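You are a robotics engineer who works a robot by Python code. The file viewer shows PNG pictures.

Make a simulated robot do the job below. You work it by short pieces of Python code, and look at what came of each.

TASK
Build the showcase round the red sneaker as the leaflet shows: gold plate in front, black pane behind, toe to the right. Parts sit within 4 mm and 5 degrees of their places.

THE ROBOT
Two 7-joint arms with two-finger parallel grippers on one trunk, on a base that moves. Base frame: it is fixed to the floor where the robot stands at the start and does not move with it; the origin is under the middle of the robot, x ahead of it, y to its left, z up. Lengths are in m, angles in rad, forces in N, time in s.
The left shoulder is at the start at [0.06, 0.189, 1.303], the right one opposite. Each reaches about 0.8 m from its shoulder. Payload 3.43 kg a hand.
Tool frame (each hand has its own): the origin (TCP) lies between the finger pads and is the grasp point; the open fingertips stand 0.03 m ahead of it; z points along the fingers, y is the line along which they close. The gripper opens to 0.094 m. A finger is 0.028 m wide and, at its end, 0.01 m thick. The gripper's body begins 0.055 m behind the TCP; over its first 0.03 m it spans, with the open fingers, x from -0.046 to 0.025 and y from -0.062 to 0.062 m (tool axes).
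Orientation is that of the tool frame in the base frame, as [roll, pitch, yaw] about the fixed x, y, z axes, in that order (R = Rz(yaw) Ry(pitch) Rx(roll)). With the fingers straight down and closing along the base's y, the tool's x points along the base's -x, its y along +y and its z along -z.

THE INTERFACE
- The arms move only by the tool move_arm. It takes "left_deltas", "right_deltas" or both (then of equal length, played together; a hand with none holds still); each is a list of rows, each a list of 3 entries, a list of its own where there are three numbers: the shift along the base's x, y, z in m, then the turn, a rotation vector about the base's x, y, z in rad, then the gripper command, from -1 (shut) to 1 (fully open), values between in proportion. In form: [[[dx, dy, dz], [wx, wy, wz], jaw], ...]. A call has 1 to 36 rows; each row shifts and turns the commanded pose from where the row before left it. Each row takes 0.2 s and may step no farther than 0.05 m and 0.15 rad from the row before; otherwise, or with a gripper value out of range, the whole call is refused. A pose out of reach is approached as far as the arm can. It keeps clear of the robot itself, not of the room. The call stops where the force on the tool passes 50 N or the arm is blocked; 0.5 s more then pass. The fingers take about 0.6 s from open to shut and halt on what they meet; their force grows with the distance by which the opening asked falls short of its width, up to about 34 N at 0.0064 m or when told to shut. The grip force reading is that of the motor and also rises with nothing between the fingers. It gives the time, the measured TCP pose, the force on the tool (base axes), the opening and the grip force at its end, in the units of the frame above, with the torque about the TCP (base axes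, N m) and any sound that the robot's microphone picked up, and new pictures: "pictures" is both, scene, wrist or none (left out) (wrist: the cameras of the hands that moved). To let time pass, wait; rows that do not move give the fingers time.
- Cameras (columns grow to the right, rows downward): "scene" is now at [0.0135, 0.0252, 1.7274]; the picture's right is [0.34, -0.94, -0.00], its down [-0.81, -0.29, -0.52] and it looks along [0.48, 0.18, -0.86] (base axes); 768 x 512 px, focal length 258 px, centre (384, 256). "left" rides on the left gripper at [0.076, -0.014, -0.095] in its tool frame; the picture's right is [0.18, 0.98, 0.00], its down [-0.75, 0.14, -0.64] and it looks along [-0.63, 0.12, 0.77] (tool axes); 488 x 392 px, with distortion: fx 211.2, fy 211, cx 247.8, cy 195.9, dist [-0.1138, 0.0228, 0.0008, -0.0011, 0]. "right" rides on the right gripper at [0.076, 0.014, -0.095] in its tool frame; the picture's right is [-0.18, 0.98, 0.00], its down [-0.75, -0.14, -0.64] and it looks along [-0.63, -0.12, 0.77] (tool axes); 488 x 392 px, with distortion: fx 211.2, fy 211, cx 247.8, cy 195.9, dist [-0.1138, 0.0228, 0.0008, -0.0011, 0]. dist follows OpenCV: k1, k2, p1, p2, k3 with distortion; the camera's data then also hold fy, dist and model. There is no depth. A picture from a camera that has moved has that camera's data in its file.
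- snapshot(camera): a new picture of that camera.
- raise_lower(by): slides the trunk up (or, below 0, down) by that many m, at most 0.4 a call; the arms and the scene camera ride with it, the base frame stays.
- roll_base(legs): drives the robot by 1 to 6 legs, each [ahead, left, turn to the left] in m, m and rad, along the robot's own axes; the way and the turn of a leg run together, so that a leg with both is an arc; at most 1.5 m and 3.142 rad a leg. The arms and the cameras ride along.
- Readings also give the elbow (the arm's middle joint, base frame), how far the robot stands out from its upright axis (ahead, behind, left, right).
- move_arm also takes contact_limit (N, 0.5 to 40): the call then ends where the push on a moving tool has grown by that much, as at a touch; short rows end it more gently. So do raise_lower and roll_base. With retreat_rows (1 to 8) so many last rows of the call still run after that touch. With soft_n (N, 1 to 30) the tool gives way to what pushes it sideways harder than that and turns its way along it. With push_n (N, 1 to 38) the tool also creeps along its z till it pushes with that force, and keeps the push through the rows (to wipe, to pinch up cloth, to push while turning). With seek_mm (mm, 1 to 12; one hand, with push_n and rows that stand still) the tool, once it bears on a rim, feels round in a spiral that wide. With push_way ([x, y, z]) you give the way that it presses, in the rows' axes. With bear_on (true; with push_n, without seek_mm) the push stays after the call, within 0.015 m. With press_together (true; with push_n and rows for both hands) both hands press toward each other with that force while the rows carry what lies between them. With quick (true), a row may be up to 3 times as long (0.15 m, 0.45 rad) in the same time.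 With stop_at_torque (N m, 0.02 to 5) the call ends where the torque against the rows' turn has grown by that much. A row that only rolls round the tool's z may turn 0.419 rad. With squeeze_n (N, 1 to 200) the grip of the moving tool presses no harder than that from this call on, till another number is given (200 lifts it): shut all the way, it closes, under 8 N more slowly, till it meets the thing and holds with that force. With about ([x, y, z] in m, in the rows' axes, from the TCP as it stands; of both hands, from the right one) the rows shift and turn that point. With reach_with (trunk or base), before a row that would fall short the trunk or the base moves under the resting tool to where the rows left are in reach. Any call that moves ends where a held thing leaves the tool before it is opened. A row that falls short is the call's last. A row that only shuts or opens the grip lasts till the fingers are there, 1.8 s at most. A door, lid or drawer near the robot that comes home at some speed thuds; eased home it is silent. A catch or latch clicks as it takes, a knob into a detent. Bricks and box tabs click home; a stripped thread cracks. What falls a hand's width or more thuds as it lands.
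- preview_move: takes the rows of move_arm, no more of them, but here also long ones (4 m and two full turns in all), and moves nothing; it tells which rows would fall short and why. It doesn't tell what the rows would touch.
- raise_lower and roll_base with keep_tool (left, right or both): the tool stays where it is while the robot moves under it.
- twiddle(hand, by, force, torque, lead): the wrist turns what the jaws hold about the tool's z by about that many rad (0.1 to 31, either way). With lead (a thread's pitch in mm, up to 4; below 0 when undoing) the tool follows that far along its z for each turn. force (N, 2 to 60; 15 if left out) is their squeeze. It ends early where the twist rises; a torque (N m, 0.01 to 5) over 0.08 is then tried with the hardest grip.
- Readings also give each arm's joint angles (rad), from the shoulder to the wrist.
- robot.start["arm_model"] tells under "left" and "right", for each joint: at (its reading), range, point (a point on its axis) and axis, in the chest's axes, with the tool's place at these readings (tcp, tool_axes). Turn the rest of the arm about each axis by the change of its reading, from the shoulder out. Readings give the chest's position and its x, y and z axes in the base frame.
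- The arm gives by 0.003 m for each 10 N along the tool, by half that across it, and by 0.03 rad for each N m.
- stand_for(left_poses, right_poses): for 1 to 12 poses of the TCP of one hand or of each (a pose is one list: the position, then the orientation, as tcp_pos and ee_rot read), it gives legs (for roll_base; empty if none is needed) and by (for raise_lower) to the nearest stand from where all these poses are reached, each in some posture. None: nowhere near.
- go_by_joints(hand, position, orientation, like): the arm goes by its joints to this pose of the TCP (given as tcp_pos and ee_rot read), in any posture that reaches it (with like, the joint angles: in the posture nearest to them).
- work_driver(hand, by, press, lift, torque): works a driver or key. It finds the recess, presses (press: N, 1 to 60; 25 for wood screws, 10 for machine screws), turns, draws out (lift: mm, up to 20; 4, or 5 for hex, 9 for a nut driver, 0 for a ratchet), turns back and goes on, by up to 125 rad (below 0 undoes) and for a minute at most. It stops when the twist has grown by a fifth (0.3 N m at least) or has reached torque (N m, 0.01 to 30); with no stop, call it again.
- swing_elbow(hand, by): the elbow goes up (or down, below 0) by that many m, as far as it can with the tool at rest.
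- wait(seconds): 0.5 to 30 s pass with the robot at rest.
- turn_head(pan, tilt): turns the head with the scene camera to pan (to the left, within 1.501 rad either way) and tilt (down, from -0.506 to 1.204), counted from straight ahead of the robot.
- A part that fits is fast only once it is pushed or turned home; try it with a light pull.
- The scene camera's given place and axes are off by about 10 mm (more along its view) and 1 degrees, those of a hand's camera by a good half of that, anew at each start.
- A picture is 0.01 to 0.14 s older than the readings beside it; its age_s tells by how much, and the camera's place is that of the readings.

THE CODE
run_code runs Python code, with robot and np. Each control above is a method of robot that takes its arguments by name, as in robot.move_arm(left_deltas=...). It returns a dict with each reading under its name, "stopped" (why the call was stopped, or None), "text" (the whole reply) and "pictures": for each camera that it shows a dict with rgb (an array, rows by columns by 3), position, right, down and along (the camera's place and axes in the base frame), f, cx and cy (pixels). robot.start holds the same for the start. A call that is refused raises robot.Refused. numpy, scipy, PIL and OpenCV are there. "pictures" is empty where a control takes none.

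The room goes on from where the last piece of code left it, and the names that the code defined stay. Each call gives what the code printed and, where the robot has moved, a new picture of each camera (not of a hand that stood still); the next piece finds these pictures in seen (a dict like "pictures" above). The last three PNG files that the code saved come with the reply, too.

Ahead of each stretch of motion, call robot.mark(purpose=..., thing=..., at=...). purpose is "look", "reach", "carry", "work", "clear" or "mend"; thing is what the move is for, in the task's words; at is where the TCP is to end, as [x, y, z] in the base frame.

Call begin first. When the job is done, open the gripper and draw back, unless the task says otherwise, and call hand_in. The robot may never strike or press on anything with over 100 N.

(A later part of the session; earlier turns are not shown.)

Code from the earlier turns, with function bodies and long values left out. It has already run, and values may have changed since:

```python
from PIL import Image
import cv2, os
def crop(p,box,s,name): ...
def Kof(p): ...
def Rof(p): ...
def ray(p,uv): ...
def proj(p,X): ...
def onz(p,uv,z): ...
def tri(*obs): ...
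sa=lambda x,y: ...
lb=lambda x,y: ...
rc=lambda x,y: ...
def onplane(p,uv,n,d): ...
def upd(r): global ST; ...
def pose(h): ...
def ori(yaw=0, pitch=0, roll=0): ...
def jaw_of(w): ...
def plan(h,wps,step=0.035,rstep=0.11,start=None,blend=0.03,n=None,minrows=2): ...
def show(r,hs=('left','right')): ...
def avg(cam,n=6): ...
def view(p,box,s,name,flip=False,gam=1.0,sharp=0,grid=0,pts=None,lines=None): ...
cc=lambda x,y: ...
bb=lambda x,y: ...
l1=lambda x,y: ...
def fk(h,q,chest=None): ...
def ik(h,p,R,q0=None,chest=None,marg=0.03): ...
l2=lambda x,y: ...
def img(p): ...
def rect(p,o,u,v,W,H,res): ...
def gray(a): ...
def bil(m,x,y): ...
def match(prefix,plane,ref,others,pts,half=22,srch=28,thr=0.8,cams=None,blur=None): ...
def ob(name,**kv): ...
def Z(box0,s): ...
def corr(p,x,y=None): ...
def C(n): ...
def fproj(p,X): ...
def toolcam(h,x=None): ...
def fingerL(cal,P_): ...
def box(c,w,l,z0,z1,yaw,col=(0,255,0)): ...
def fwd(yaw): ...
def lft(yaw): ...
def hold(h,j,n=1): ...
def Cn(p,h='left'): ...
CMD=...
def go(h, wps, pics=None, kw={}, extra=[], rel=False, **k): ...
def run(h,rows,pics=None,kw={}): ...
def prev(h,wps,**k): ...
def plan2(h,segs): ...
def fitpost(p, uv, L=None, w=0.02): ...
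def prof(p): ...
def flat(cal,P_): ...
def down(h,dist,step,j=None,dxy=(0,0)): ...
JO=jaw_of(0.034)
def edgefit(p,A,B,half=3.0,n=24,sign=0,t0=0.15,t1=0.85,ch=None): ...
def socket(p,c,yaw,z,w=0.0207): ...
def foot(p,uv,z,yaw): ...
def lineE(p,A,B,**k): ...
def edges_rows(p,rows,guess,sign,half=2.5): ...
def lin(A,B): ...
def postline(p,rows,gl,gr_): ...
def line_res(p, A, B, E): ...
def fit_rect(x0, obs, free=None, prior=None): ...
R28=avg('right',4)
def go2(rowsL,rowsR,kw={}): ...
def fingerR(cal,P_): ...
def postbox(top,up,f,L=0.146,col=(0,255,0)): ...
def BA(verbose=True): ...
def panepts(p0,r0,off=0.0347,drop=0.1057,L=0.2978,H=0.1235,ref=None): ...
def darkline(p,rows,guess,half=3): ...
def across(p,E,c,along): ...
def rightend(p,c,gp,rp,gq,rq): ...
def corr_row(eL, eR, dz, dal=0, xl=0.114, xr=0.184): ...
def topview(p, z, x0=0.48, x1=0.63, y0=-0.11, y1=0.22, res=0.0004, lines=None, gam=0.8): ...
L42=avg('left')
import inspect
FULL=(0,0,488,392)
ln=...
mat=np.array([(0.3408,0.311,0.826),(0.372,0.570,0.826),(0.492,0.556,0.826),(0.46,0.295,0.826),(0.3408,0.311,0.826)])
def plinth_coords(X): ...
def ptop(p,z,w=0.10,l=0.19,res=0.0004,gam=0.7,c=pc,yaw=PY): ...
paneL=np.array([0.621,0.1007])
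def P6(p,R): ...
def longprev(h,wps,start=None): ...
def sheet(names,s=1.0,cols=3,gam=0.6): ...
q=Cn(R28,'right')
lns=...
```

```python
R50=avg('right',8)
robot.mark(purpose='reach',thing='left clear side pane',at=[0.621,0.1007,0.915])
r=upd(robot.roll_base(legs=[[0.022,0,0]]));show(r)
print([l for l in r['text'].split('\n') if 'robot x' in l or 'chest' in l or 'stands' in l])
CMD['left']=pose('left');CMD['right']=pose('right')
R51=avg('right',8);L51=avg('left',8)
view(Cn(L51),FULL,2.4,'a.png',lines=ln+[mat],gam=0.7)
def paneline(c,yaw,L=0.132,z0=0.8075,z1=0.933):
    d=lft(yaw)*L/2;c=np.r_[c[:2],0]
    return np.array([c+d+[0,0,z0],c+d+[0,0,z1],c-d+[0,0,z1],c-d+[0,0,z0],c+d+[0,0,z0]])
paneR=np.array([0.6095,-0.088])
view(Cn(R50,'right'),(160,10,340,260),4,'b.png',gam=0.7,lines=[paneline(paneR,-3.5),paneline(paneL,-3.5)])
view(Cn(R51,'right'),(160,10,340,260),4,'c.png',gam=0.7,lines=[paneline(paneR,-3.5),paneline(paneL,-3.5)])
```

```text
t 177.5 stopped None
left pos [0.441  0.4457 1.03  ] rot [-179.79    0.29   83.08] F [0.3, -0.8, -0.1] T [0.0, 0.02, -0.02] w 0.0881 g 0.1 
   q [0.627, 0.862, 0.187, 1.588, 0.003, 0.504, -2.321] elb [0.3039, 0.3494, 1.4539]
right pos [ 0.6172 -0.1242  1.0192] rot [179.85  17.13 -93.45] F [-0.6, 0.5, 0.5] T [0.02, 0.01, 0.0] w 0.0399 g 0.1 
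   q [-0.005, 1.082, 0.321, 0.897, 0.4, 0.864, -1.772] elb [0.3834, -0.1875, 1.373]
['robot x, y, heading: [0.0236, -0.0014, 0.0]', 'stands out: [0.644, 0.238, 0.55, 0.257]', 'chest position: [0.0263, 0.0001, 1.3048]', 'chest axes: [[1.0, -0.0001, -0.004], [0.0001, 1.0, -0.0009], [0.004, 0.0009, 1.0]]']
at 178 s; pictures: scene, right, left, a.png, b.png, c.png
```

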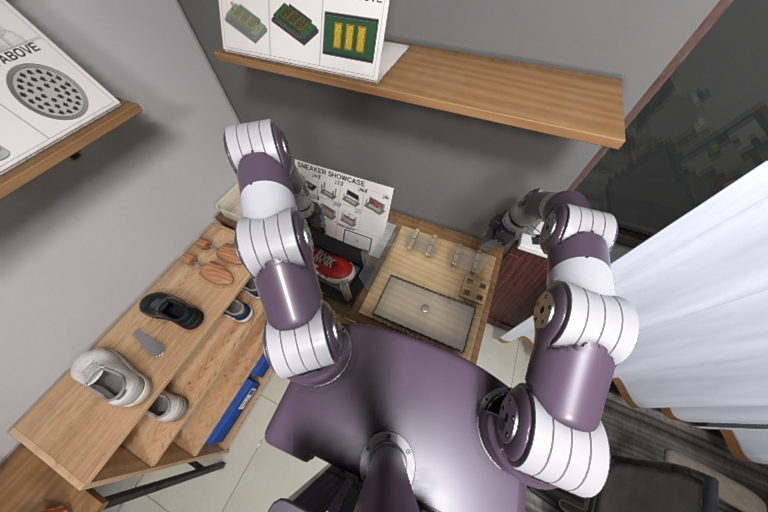

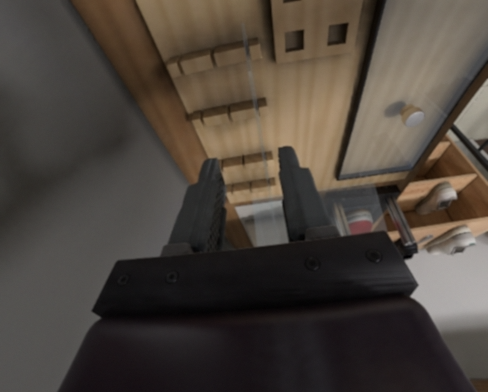

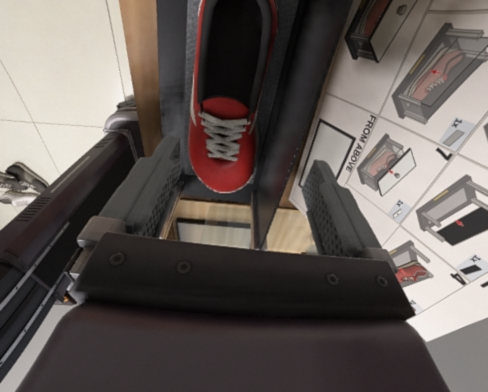

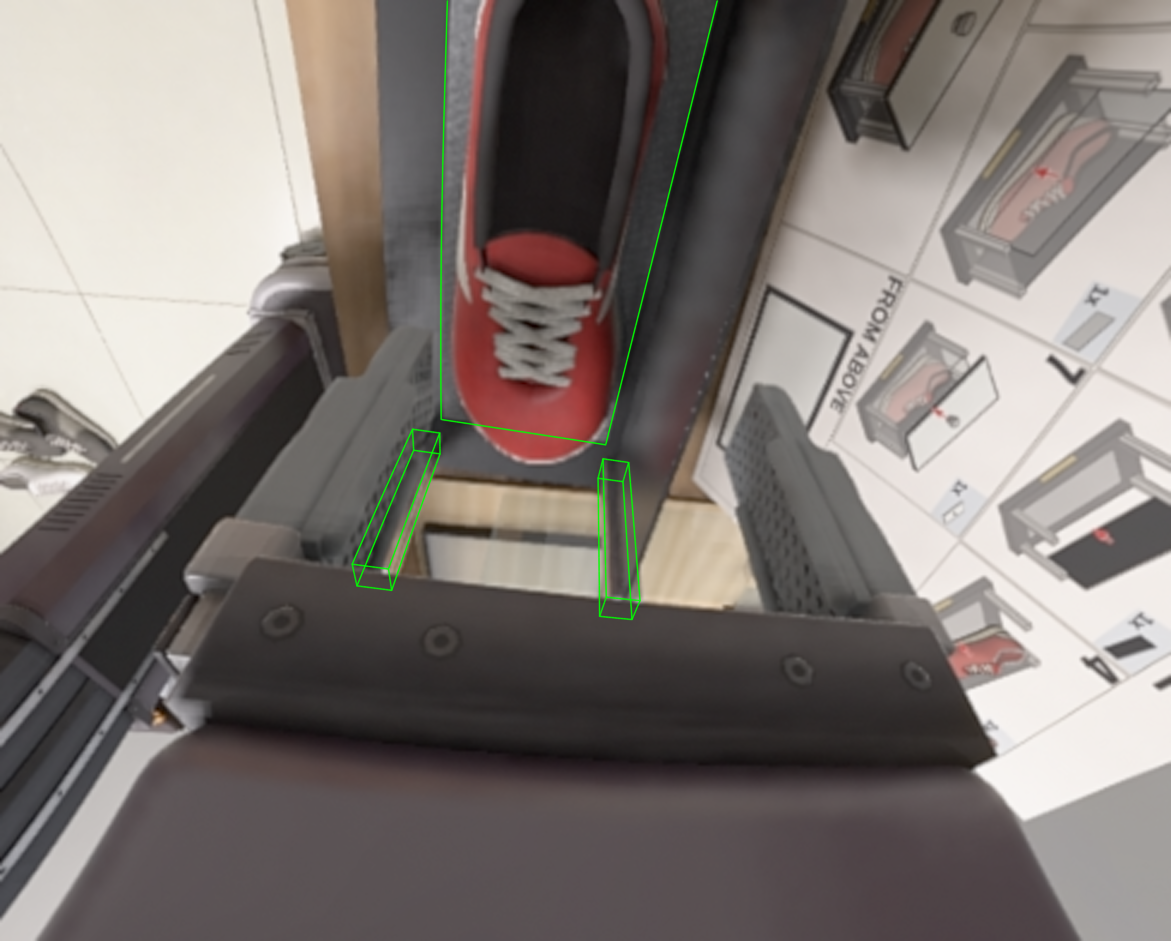

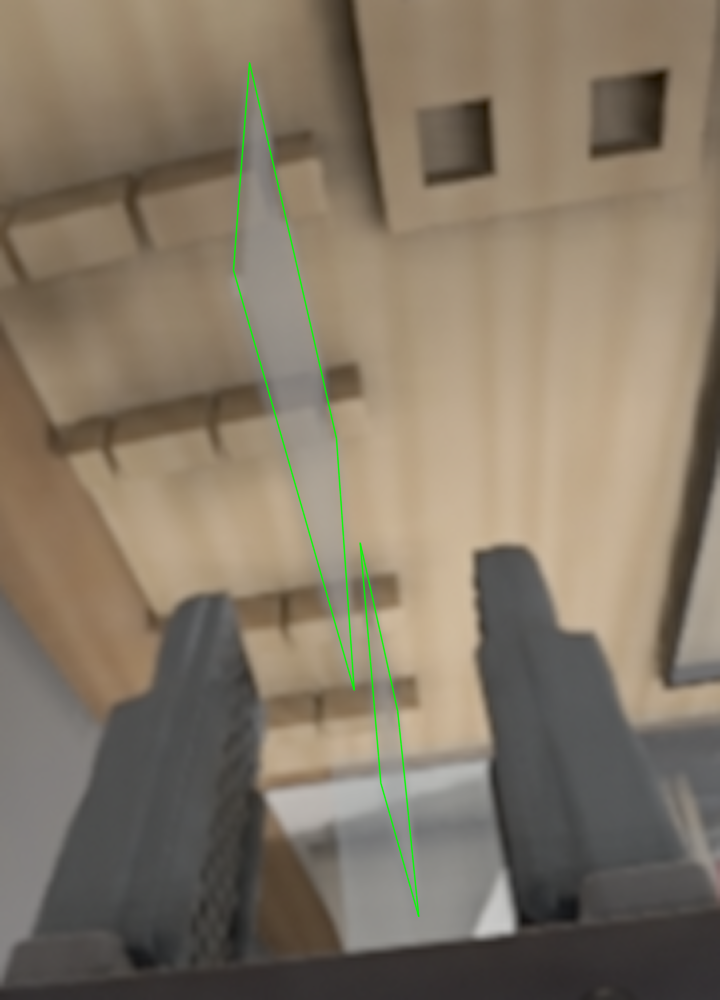

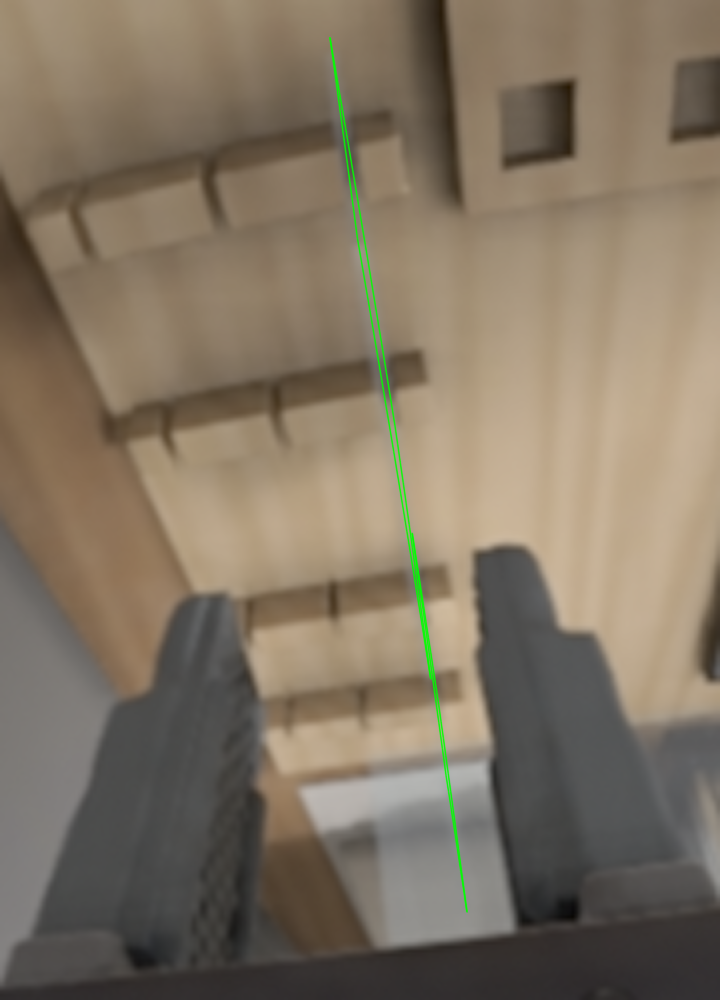

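```python
PIT=20;G=-0.006
gL=np.r_[paneL,0.915]+G*fwd(-93.5);RgL=ori(-93.5,PIT)
print(gL)
_=longprev('left',[([0.54,0.2,1.04],ori(-95,12)),(gL+[0,0,0.06],RgL),(gL,RgL),(gL+[0,0,0.05],RgL),([0.52,0.22,1.09],ori(-60,PIT)),([0.429,0.587,1.08],ori(-7,PIT)),([0.429,0.587,0.931],ori(-7,PIT))])
wps=[([0.53,0.22,1.045],ori(-95,11),jaw_of(0.05)),(gL+[-0.004,0.004,0.095],RgL,JO),(gL+[0,0,0.062],RgL,JO)]
r=go('left',wps,step=0.032,extra=hold('left',JO,1))
L52=avg('left',8);R52=avg('right',8)
view(Cn(L52),FULL,2.4,'a.png',gam=0.8,lines=[paneline(paneL,-3.5)])
view(Cn(R52,'right'),(160,10,340,260),4,'b.png',gam=0.7)
```

```text
[0.6214 0.1067 0.915 ]
left every row is in reach
t 181.7 stopped None
left pos [0.6183 0.1061 0.9784] rot [179.91  19.77  86.69] F [-0.6, -0.1, -0.8] T [-0.01, -0.01, 0.0] w 0.0347 g 0.2 
   q [-0.023, 1.353, 0.033, 0.948, 0.456, 0.869, -1.913] elb [0.3988, 0.1812, 1.3347]
at 182 s; pictures: scene, left, a.png, b.png
```

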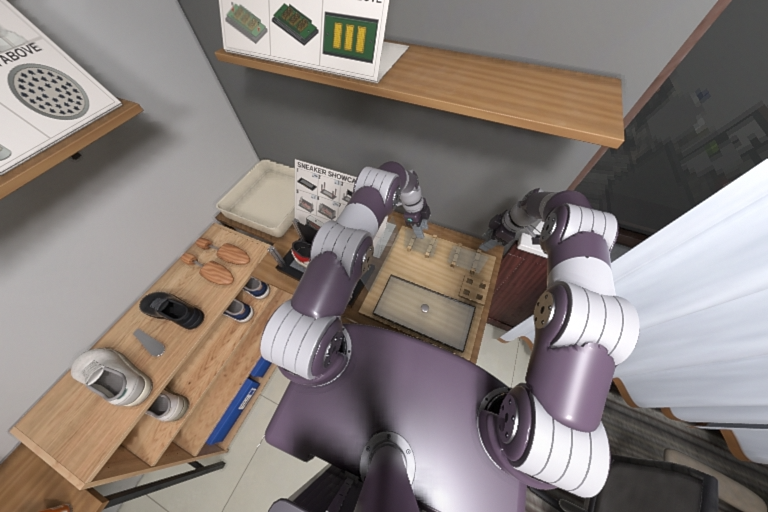

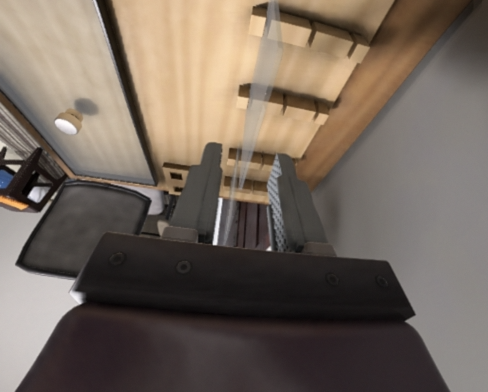

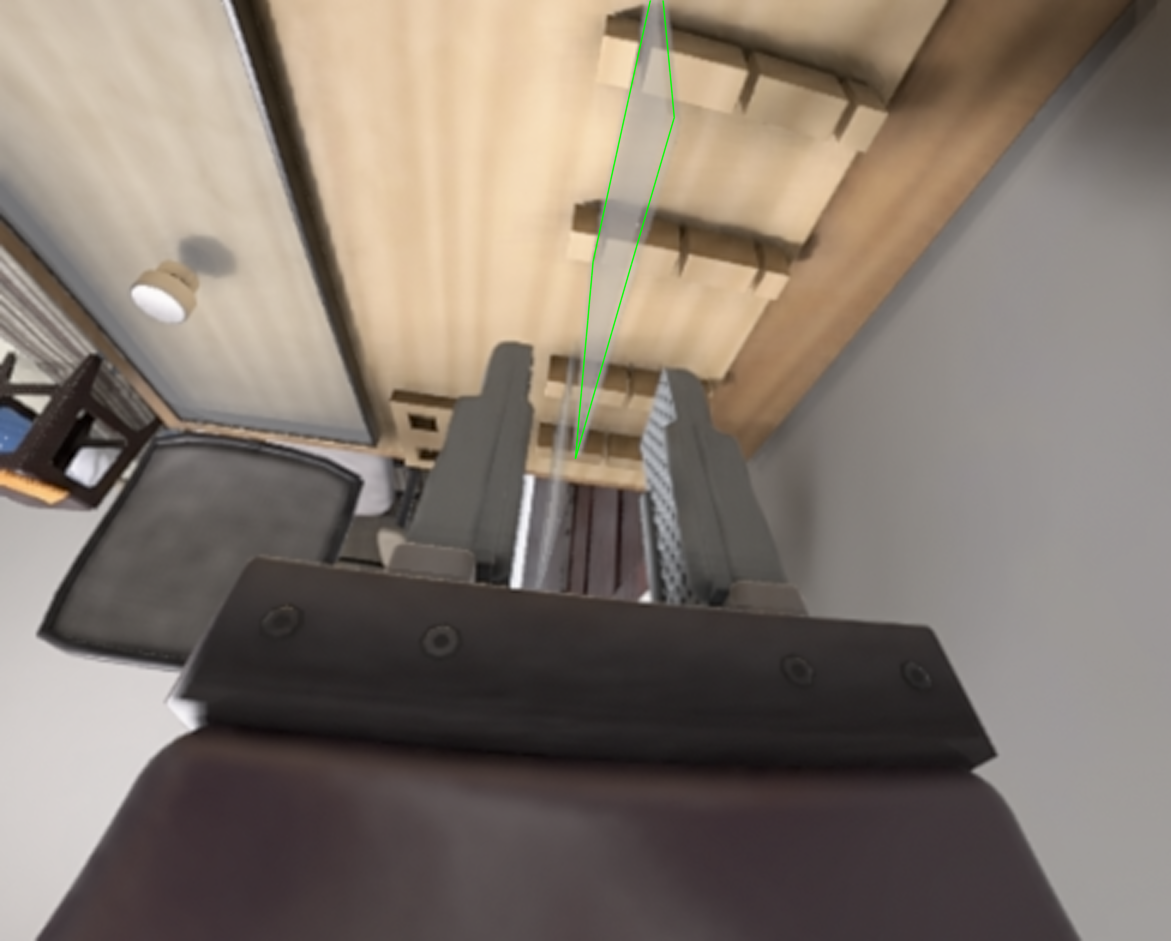

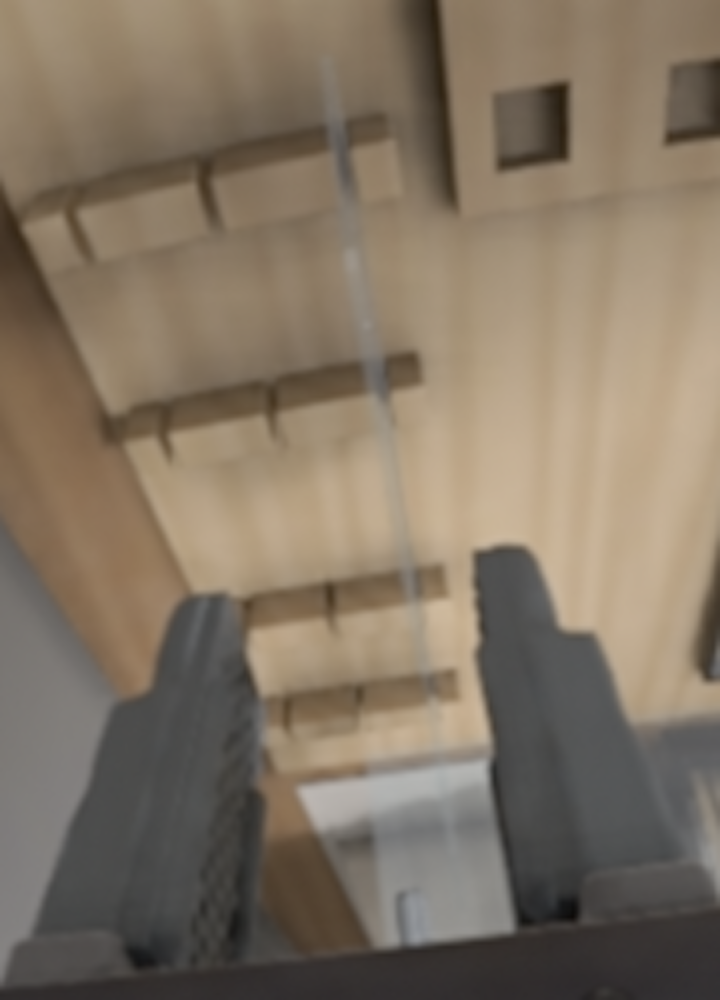

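```python
pl=paneline(paneL,-3.5)
view(Cn(L52),(225,0,305,120),9,'a.png',gam=1.0,sharp=1.0,grid=10,pts=pl[:4])
view(Cn(L52),(220,90,290,200),9,'b.png',gam=1.0,sharp=1.0,grid=10,pts=pl[:4])
view(Cn(L42),(270,35,380,200),6,'c.png',gam=1.0,sharp=1.0,grid=10,pts=pl[:4])
print(proj(Cn(L52),pl[:4]),proj(Cn(L42),pl[:4]))
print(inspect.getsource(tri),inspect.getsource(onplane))
```

```text
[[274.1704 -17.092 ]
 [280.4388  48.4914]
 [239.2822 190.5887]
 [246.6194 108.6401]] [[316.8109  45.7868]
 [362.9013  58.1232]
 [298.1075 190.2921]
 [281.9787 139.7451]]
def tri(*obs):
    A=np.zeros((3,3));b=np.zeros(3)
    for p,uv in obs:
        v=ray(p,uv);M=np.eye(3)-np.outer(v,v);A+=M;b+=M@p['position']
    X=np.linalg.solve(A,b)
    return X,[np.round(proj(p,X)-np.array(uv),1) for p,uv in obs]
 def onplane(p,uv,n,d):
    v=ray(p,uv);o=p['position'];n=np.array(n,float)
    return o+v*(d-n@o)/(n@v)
at 182 s; pictures: a.png, b.png, c.png
```

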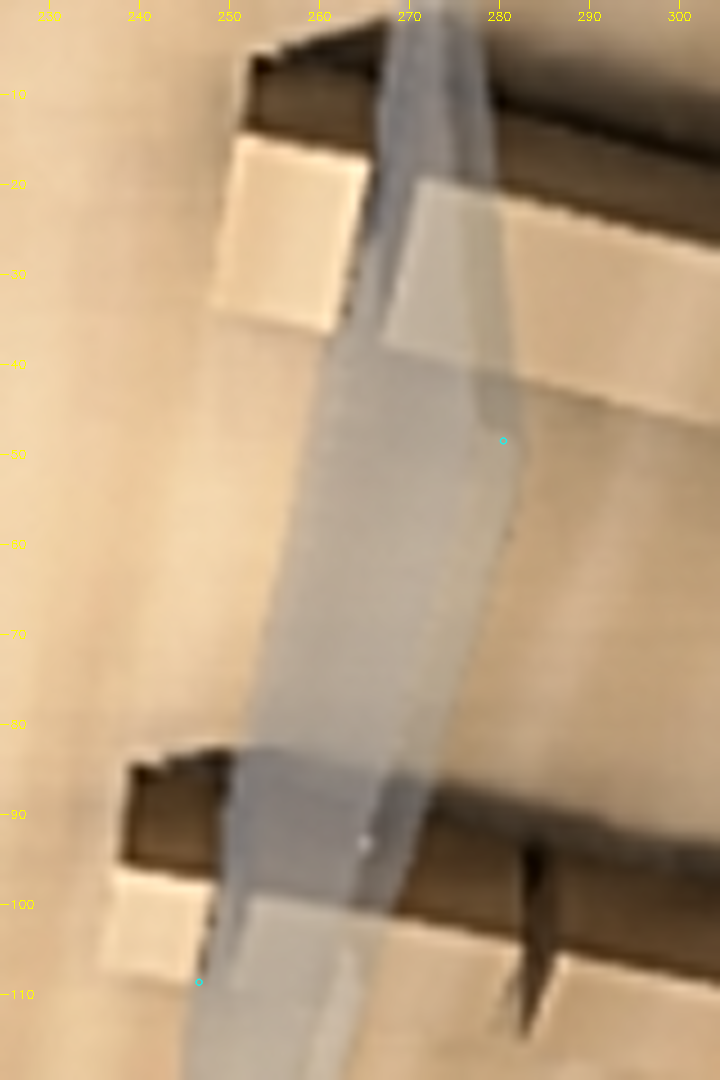

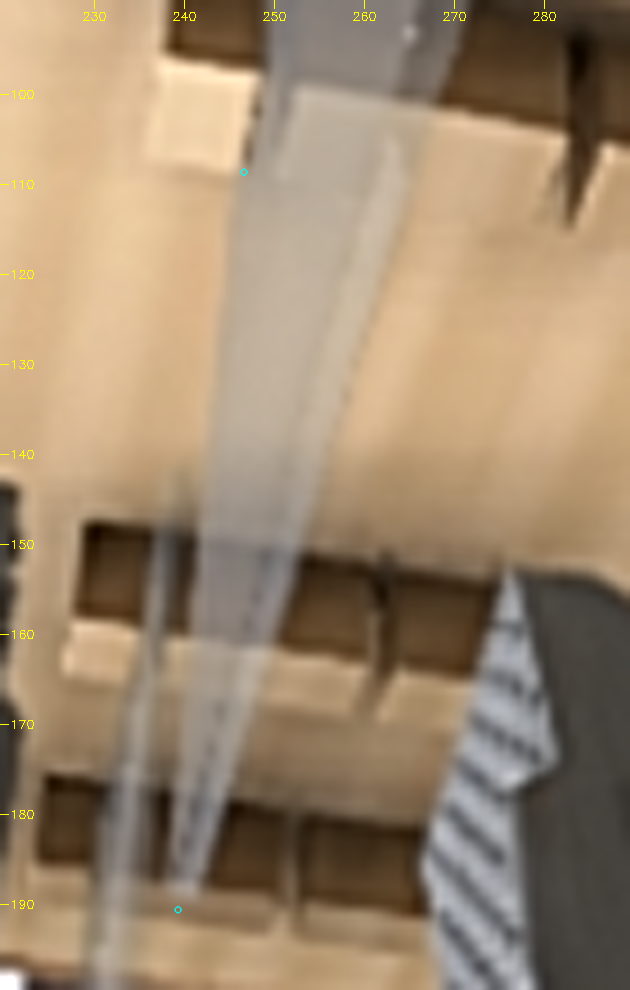

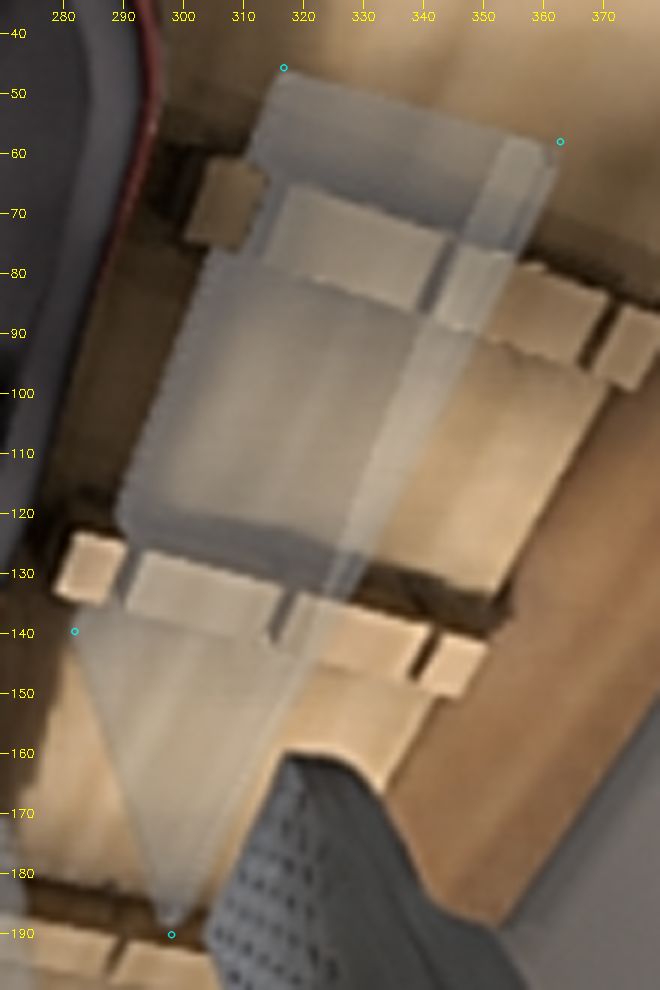

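```python
A,e=tri((Cn(L52),(280.4,48.8)),(Cn(L42),(361.5,59.0)));print(A,e)
B,e=tri((Cn(L52),(240.0,188.5)),(Cn(L42),(298,188.7)));print(B,e)
print(np.linalg.norm(A-B),(A+B)/2,np.degrees(np.arctan2(*(A-B)[[0,1]])))
for z in (0.931,0.932,0.933):
    a=onz(Cn(L52),(280.4,48.8),z);b=onz(Cn(L52),(240.0,188.5),z);a2=onz(Cn(L42),(361.5,59),z);b2=onz(Cn(L42),(298,188.7),z)
    print(z,a,b,np.linalg.norm(a-b),a2,b2,np.linalg.norm(a2-b2))
print(onz(Cn(L42),(316.5,46.3),0.8075),onz(Cn(L42),(281.5,139.5),0.8075))
print('slot',onz(Cn(L52),(268.3,18.3),0.8305),onz(Cn(L52),(250.2,98.3),0.8305), onz(Cn(L52),(265.5,17.6),0.8305),onz(Cn(L52),(271,19),0.8305))
```

```text
[0.6253 0.1657 0.9311] [array([-0.1, -0.1]), array([0. , 0.1])]
[0.6174 0.035  0.9305] [array([-0.1, -0.1]), array([0.1, 0.1])]
0.1309142241239295 [0.6213 0.1004 0.9308] 3.4483977947748286
0.931 [0.6253 0.1656 0.931 ] [0.6175 0.0356 0.931 ] 0.13025746148031056 [0.6252 0.1658 0.931 ] [0.617  0.0355 0.931 ] 0.1305372975298837
0.932 [0.6252 0.166  0.932 ] [0.6174 0.0372 0.932 ] 0.12906597004056922 [0.6247 0.1658 0.932 ] [0.6166 0.0362 0.932 ] 0.1298093452526383
0.933 [0.625  0.1664 0.933 ] [0.6173 0.0388 0.933 ] 0.12787447860082785 [0.6242 0.1657 0.933 ] [0.6161 0.0369 0.933 ] 0.1290813929753929
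[0.6248 0.1659 0.8075] [0.6161 0.0351 0.8075]
slot [0.6237 0.1468 0.8305] [0.6187 0.0667 0.8305] [0.6213 0.147  0.8305] [0.626  0.1467 0.8305]
at 182 s; pictures: none, as the robot has not moved
```

```python
paneL=np.array([0.6212,0.1004]);PL_=0.1305;PH_=0.1235
gL=np.r_[paneL,0.913]+G*fwd(-93.5)
robot.mark(purpose='reach',thing='left clear side pane',at=gL.round(4).tolist())
r=go('left',[(gL+[-0.0005,0,0.035],RgL,JO),(gL+[-0.0005,0,0],RgL,JO)],rel=True,step=0.016,extra=hold('left',JO,1))
L53=avg('left',8)
view(Cn(L53),(160,0,360,260),4,'a.png',gam=0.8,lines=[paneline(paneL,-3.45,PL_,0.8075,0.931)])
```

```text
t 183.3 stopped None
left pos [0.6209 0.1075 0.9133] rot [179.91  20.11  86.17] F [0.7, 0.2, -0.1] T [0.02, -0.03, -0.02] w 0.0347 g 0.1 
   q [-0.021, 1.606, -0.014, 0.71, 0.452, 0.904, -1.911] elb [0.4015, 0.1836, 1.2634]
at 183 s; pictures: scene, left, a.png
```

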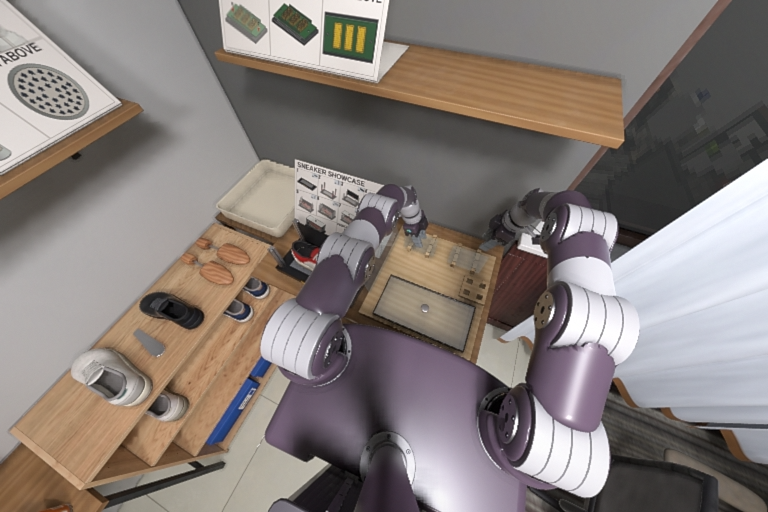

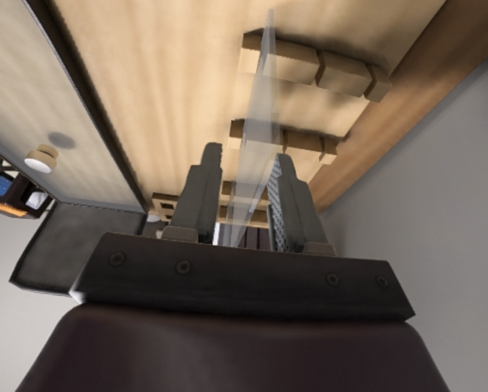

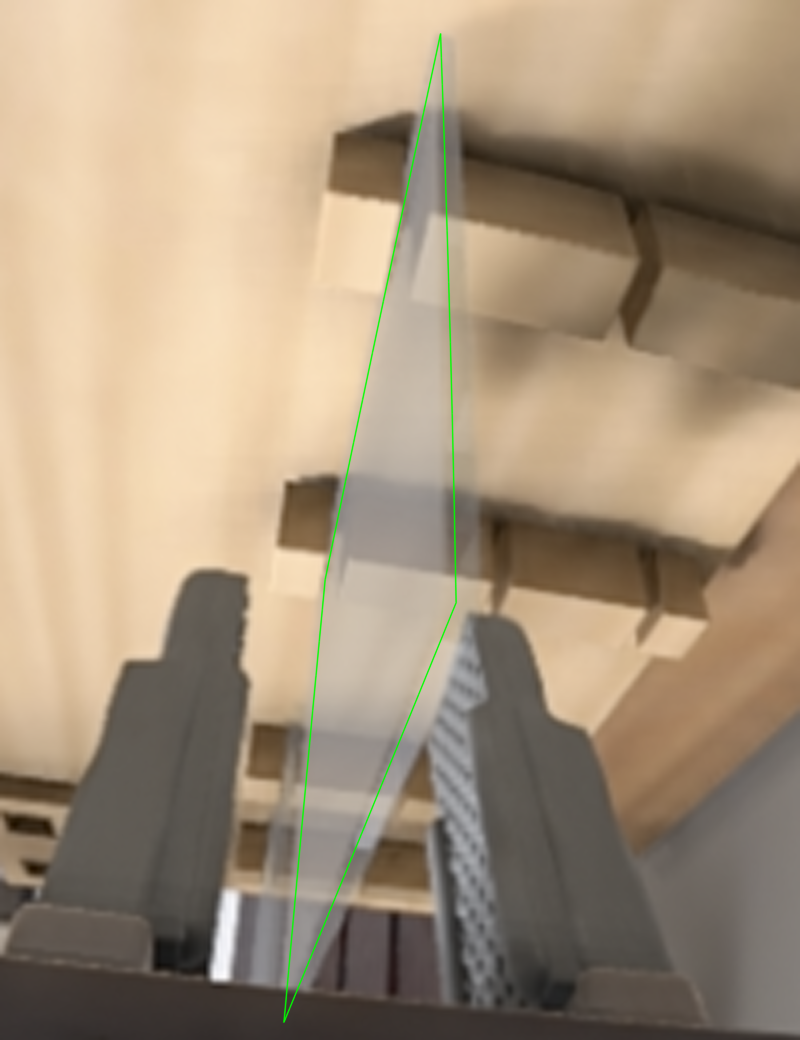

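```python
r=run('left',[[[0.0005,0,0],[0,0,0],jaw_of(0.016)]]+hold('left',-1,2))
L54=avg('left',8);GL_grip=pose('left')
if 0.004<r['left_width']<0.009 and np.linalg.norm(r['left_contact_force'])<6:
    robot.mark(purpose='carry',thing='left clear side pane',at=[0.429,0.587,0.931])
    r=run('left',[[[0,0,0.005],[0,0,0],-1.]]*6,kw=dict(contact_limit=6))
    L55=avg('left',8)
    a=np.hstack([cv2.resize(p['rgb'][0:260,190:330],None,fx=4,fy=4,interpolation=cv2.INTER_CUBIC) for p in (L54,L55)])
    Image.fromarray(a).save('a.png')
```

```text
t 184.5 stopped None
left pos [0.6229 0.1081 0.9129] rot [-179.79   20.11   86.23] F [-0.6, -1.1, 0.7] T [-0.01, 0.09, 0.0] w 0.0066 g 34.1 
   q [-0.021, 1.62, -0.023, 0.695, 0.447, 0.918, -1.902] elb [0.399, 0.183, 1.2595]
left_mean force [-0.05, 0.11, -0.03]
right_mean force [-0.21, 0.2, -0.24]
t 186.2 stopped None
left pos [0.6215 0.1062 0.9414] rot [179.91  20.11  86.23] F [-0.1, -0.2, -0.6] T [-0.01, 0.03, -0.04] w 0.0066 g 34.2 
   q [-0.021, 1.489, 0.016, 0.812, 0.456, 0.894, -1.918] elb [0.4005, 0.1809, 1.2946]
at 186 s; pictures: scene, left, a.png
```

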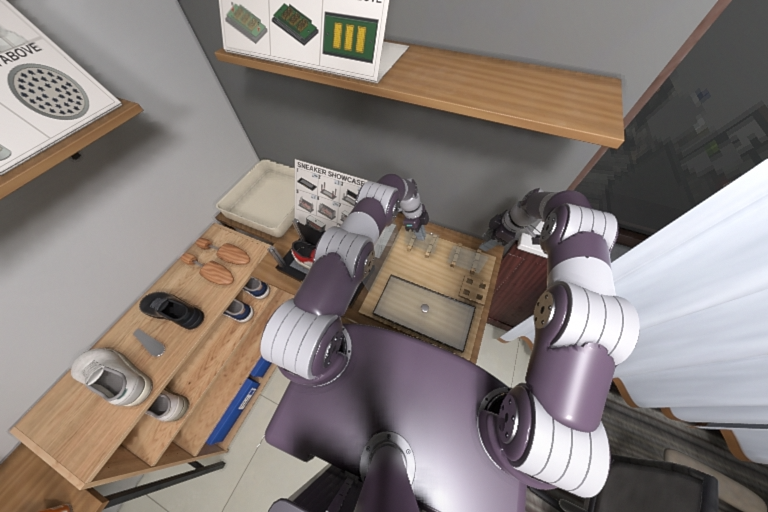

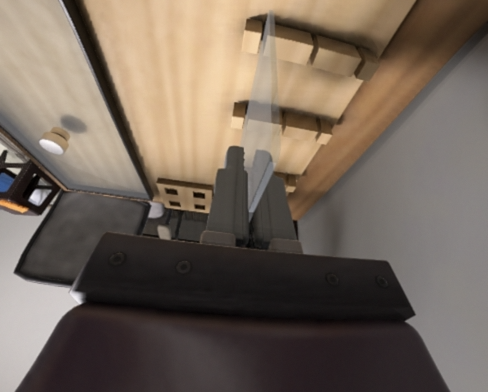

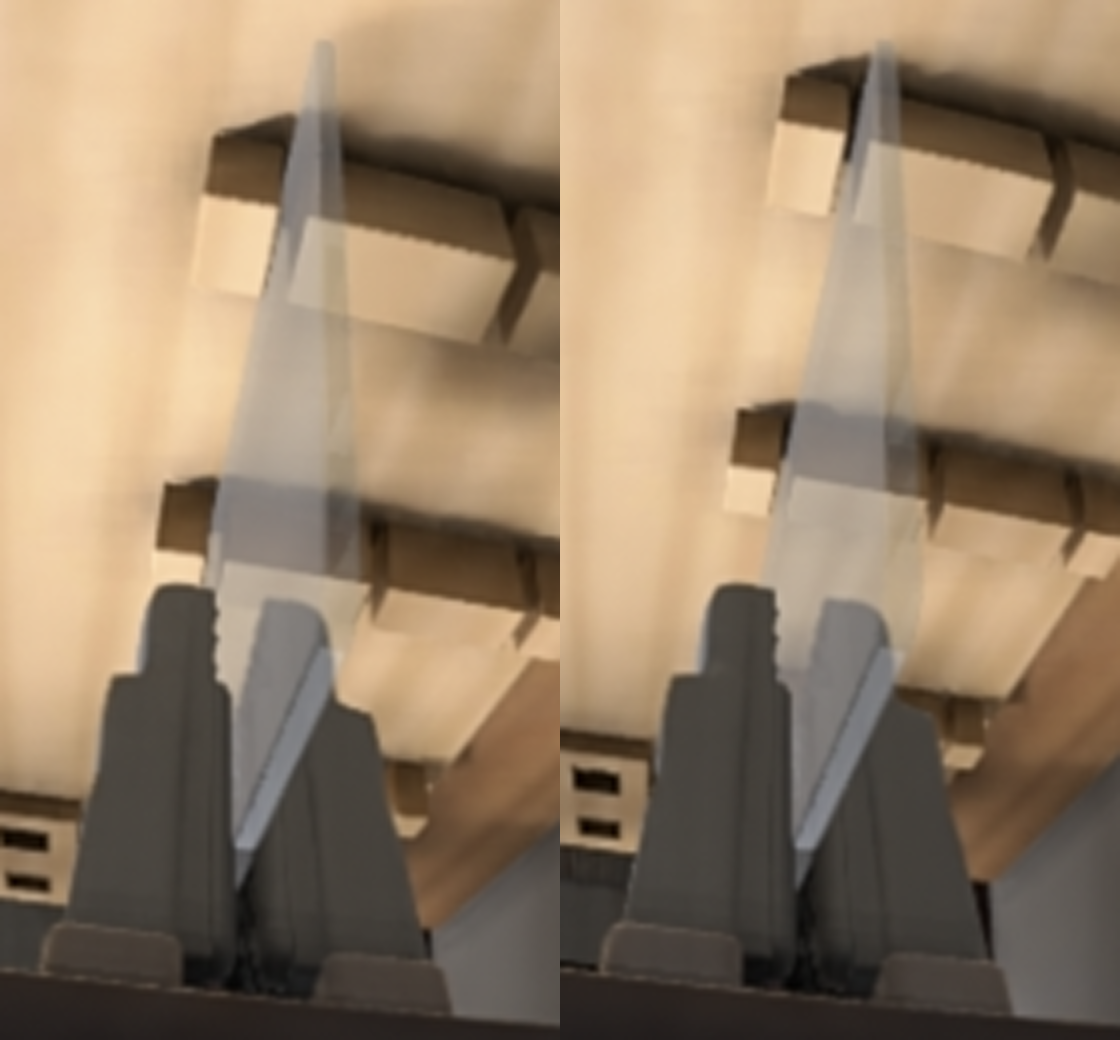

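```python
def tool_pts(p,h,uvs,y=0.0):
    # pixels -> points on the jaws' middle plane, in the tool frame
    q=Cn(p,h);P,R=pose(h);n=R.apply([0,1,0])
    return [R.inv().apply(onplane(q,uv,n,n@P+y)-P) for uv in uvs]
pl=paneline(paneL,-3.45,PL_,0.8075,0.931)[:4]   # near-bottom, near-top, far-top, far-bottom
PTL=GL_grip[1].inv().apply(pl-GL_grip[0]);print(np.round(PTL*1000,1))
PTL[:,1]=0
P_,R_=pose('left');print(proj(Cn(L55),P_+R_.apply(PTL)))
tFL=np.array([0.5058,0.5786]);tNL=np.array([0.3643,0.595]);tFR=np.array([0.4678,0.2694]);tNR=np.array([0.3266,0.2892])
def target_for(PT,A,B,zb,pit):
    yaw=np.degrees(np.arctan2(*(B-A)[::-1]));R=ori(yaw,pit)
    mid=(PT[0]+PT[3])/2
    return np.r_[(A+B)/2,zb]-R.apply(mid),R
tp,tR=target_for(PTL,tNL,tFL,0.9505+0.012,20.1);print(tp,tp+tR.apply(PTL))
wps=[([0.606,0.108,1.01],ori(-92,PIT),-1),([0.545,0.18,1.085],ori(-75,PIT),-1),([0.445,0.50,1.095],ori(-14,PIT),-1),(tp+[0,0,0.012],tR,-1),(tp,tR,-1)]
prev('left',wps,step=0.032)
r=go('left',wps,step=0.032,extra=hold('left',-1,1))
L56=avg('left',10)
def held(h,PT):
    P,R=pose(h);X=P+R.apply(PT);return np.vstack([X,X[:1]])
view(Cn(L56),FULL,2.4,'a.png',gam=0.7,lines=ln+[(held('left',PTL),(255,0,255))])
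view(Cn(L56),(215,0,315,170),7,'b.png',gam=0.7,sharp=0.8,grid=10)
```

```text
[[ 90.2  -1.3  79.2]
 [ 47.7  -1.7 -36.7]
 [-74.8  -0.8   8.1]
 [-32.4  -0.4 124.1]]
[[270.2132  12.614 ]
 [272.1567 154.5371]
 [229.7749 254.9307]
 [240.7859 145.597 ]]
[0.4273 0.5877 1.0679] [[0.3702 0.5943 0.9625]
 [0.3703 0.5943 1.086 ]
 [0.4999 0.5793 1.086 ]
 [0.4999 0.5793 0.9625]]
every row is in reach
t 191.7 stopped None
left pos [0.4244 0.5885 1.0681] rot [179.74  19.94 173.03] F [-0.4, 0.4, 0.1] T [-0.02, 0.02, 0.05] w 0.0066 g 34.0 
   q [0.983, 0.909, 0.197, 1.311, 0.545, 0.63, -1.532] elb [0.239, 0.4238, 1.442]
at 192 s; pictures: scene, left, a.png, b.png
```

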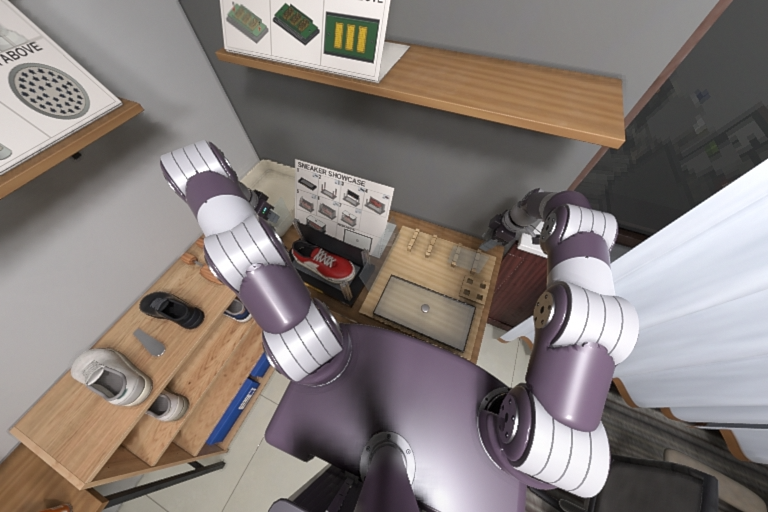

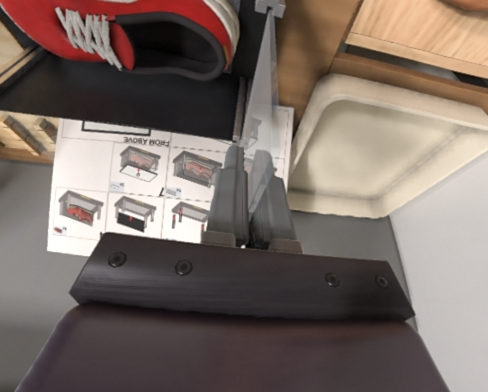

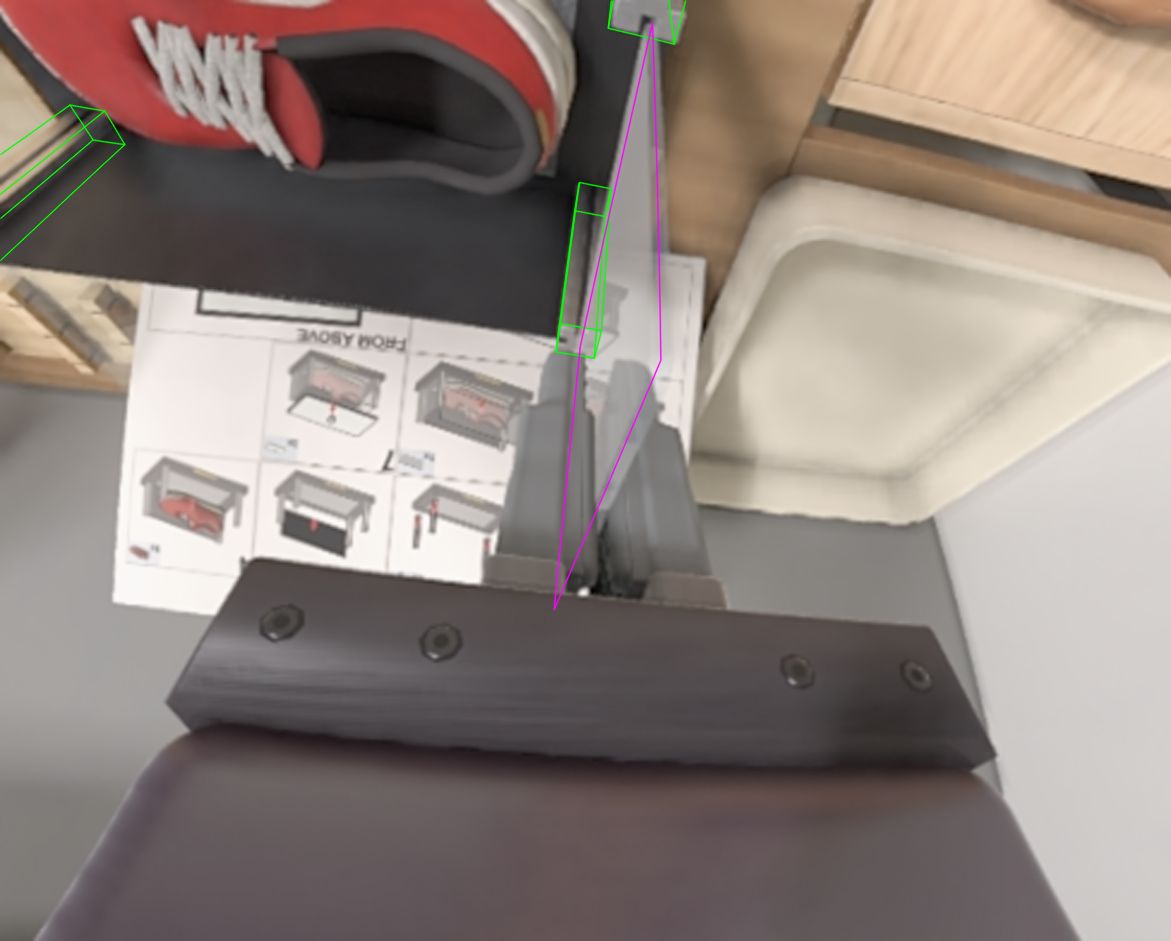

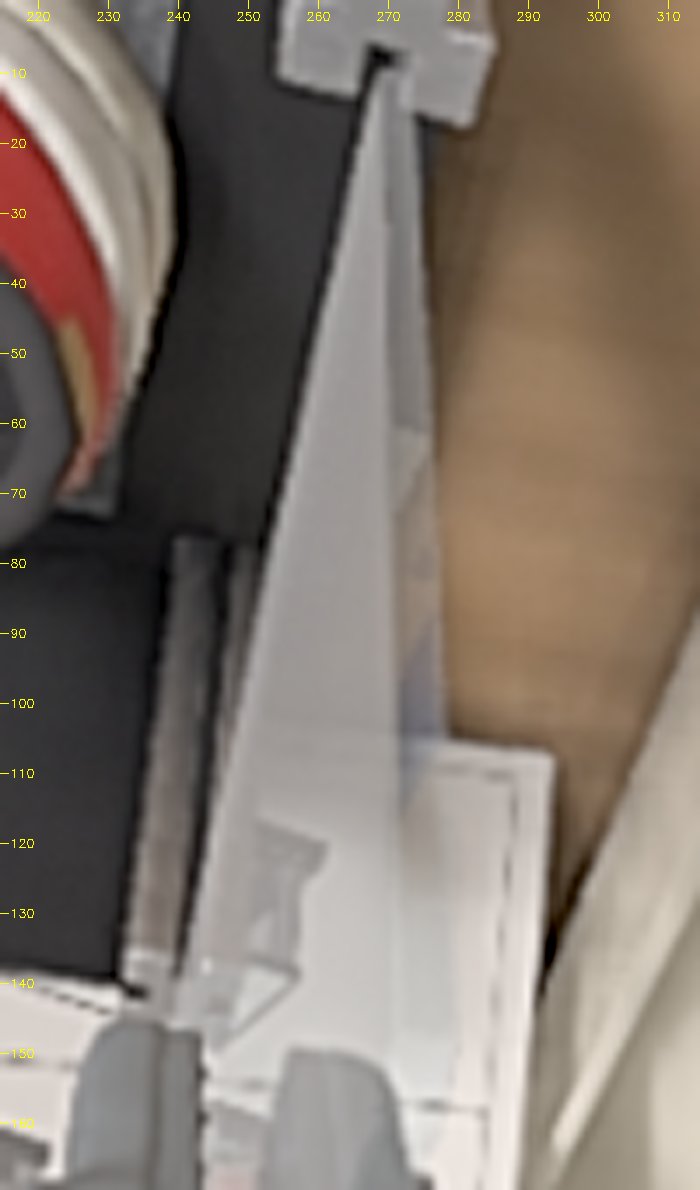

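```python
view(L56,(248,0,292,30),24,'a.png',gam=0.9,sharp=0.8,grid=2)
view(L56,(226,110,262,155),24,'b.png',gam=0.9,sharp=0.8,grid=2)
view(L54,(255,0,290,30),24,'c.png',gam=1.3,sharp=0.8,grid=2)
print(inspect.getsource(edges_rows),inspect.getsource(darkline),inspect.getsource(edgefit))
```

```text
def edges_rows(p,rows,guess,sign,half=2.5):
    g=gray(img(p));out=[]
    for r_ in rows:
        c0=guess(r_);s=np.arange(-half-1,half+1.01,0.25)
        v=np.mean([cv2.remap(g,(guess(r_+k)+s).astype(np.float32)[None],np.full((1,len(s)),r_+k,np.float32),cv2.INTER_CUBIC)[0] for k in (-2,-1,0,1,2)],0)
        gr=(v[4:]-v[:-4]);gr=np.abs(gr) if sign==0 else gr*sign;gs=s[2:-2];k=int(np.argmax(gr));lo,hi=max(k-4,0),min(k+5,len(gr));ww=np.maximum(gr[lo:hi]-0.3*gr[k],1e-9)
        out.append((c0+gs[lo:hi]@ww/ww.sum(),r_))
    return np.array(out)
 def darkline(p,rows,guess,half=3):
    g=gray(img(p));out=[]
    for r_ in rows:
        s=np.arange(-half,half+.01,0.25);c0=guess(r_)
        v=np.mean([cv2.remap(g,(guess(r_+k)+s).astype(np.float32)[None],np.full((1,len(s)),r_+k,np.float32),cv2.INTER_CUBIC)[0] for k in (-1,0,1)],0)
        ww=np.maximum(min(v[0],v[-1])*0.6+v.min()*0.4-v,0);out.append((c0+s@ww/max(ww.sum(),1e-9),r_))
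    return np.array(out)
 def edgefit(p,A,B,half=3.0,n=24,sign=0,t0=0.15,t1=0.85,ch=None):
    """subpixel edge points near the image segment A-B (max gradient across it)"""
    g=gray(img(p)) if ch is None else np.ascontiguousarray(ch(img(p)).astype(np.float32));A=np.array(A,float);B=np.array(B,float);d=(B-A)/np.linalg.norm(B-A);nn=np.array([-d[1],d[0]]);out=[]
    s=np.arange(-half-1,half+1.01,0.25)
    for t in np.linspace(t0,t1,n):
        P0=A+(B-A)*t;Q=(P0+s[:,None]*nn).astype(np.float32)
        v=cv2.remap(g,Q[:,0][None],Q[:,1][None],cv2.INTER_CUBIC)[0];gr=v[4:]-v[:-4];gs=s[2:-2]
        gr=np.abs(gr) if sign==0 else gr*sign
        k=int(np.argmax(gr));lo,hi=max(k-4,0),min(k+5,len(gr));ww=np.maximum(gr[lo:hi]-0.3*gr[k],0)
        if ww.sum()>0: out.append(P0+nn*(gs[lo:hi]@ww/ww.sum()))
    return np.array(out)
at 192 s; pictures: a.png, b.png, c.png
```

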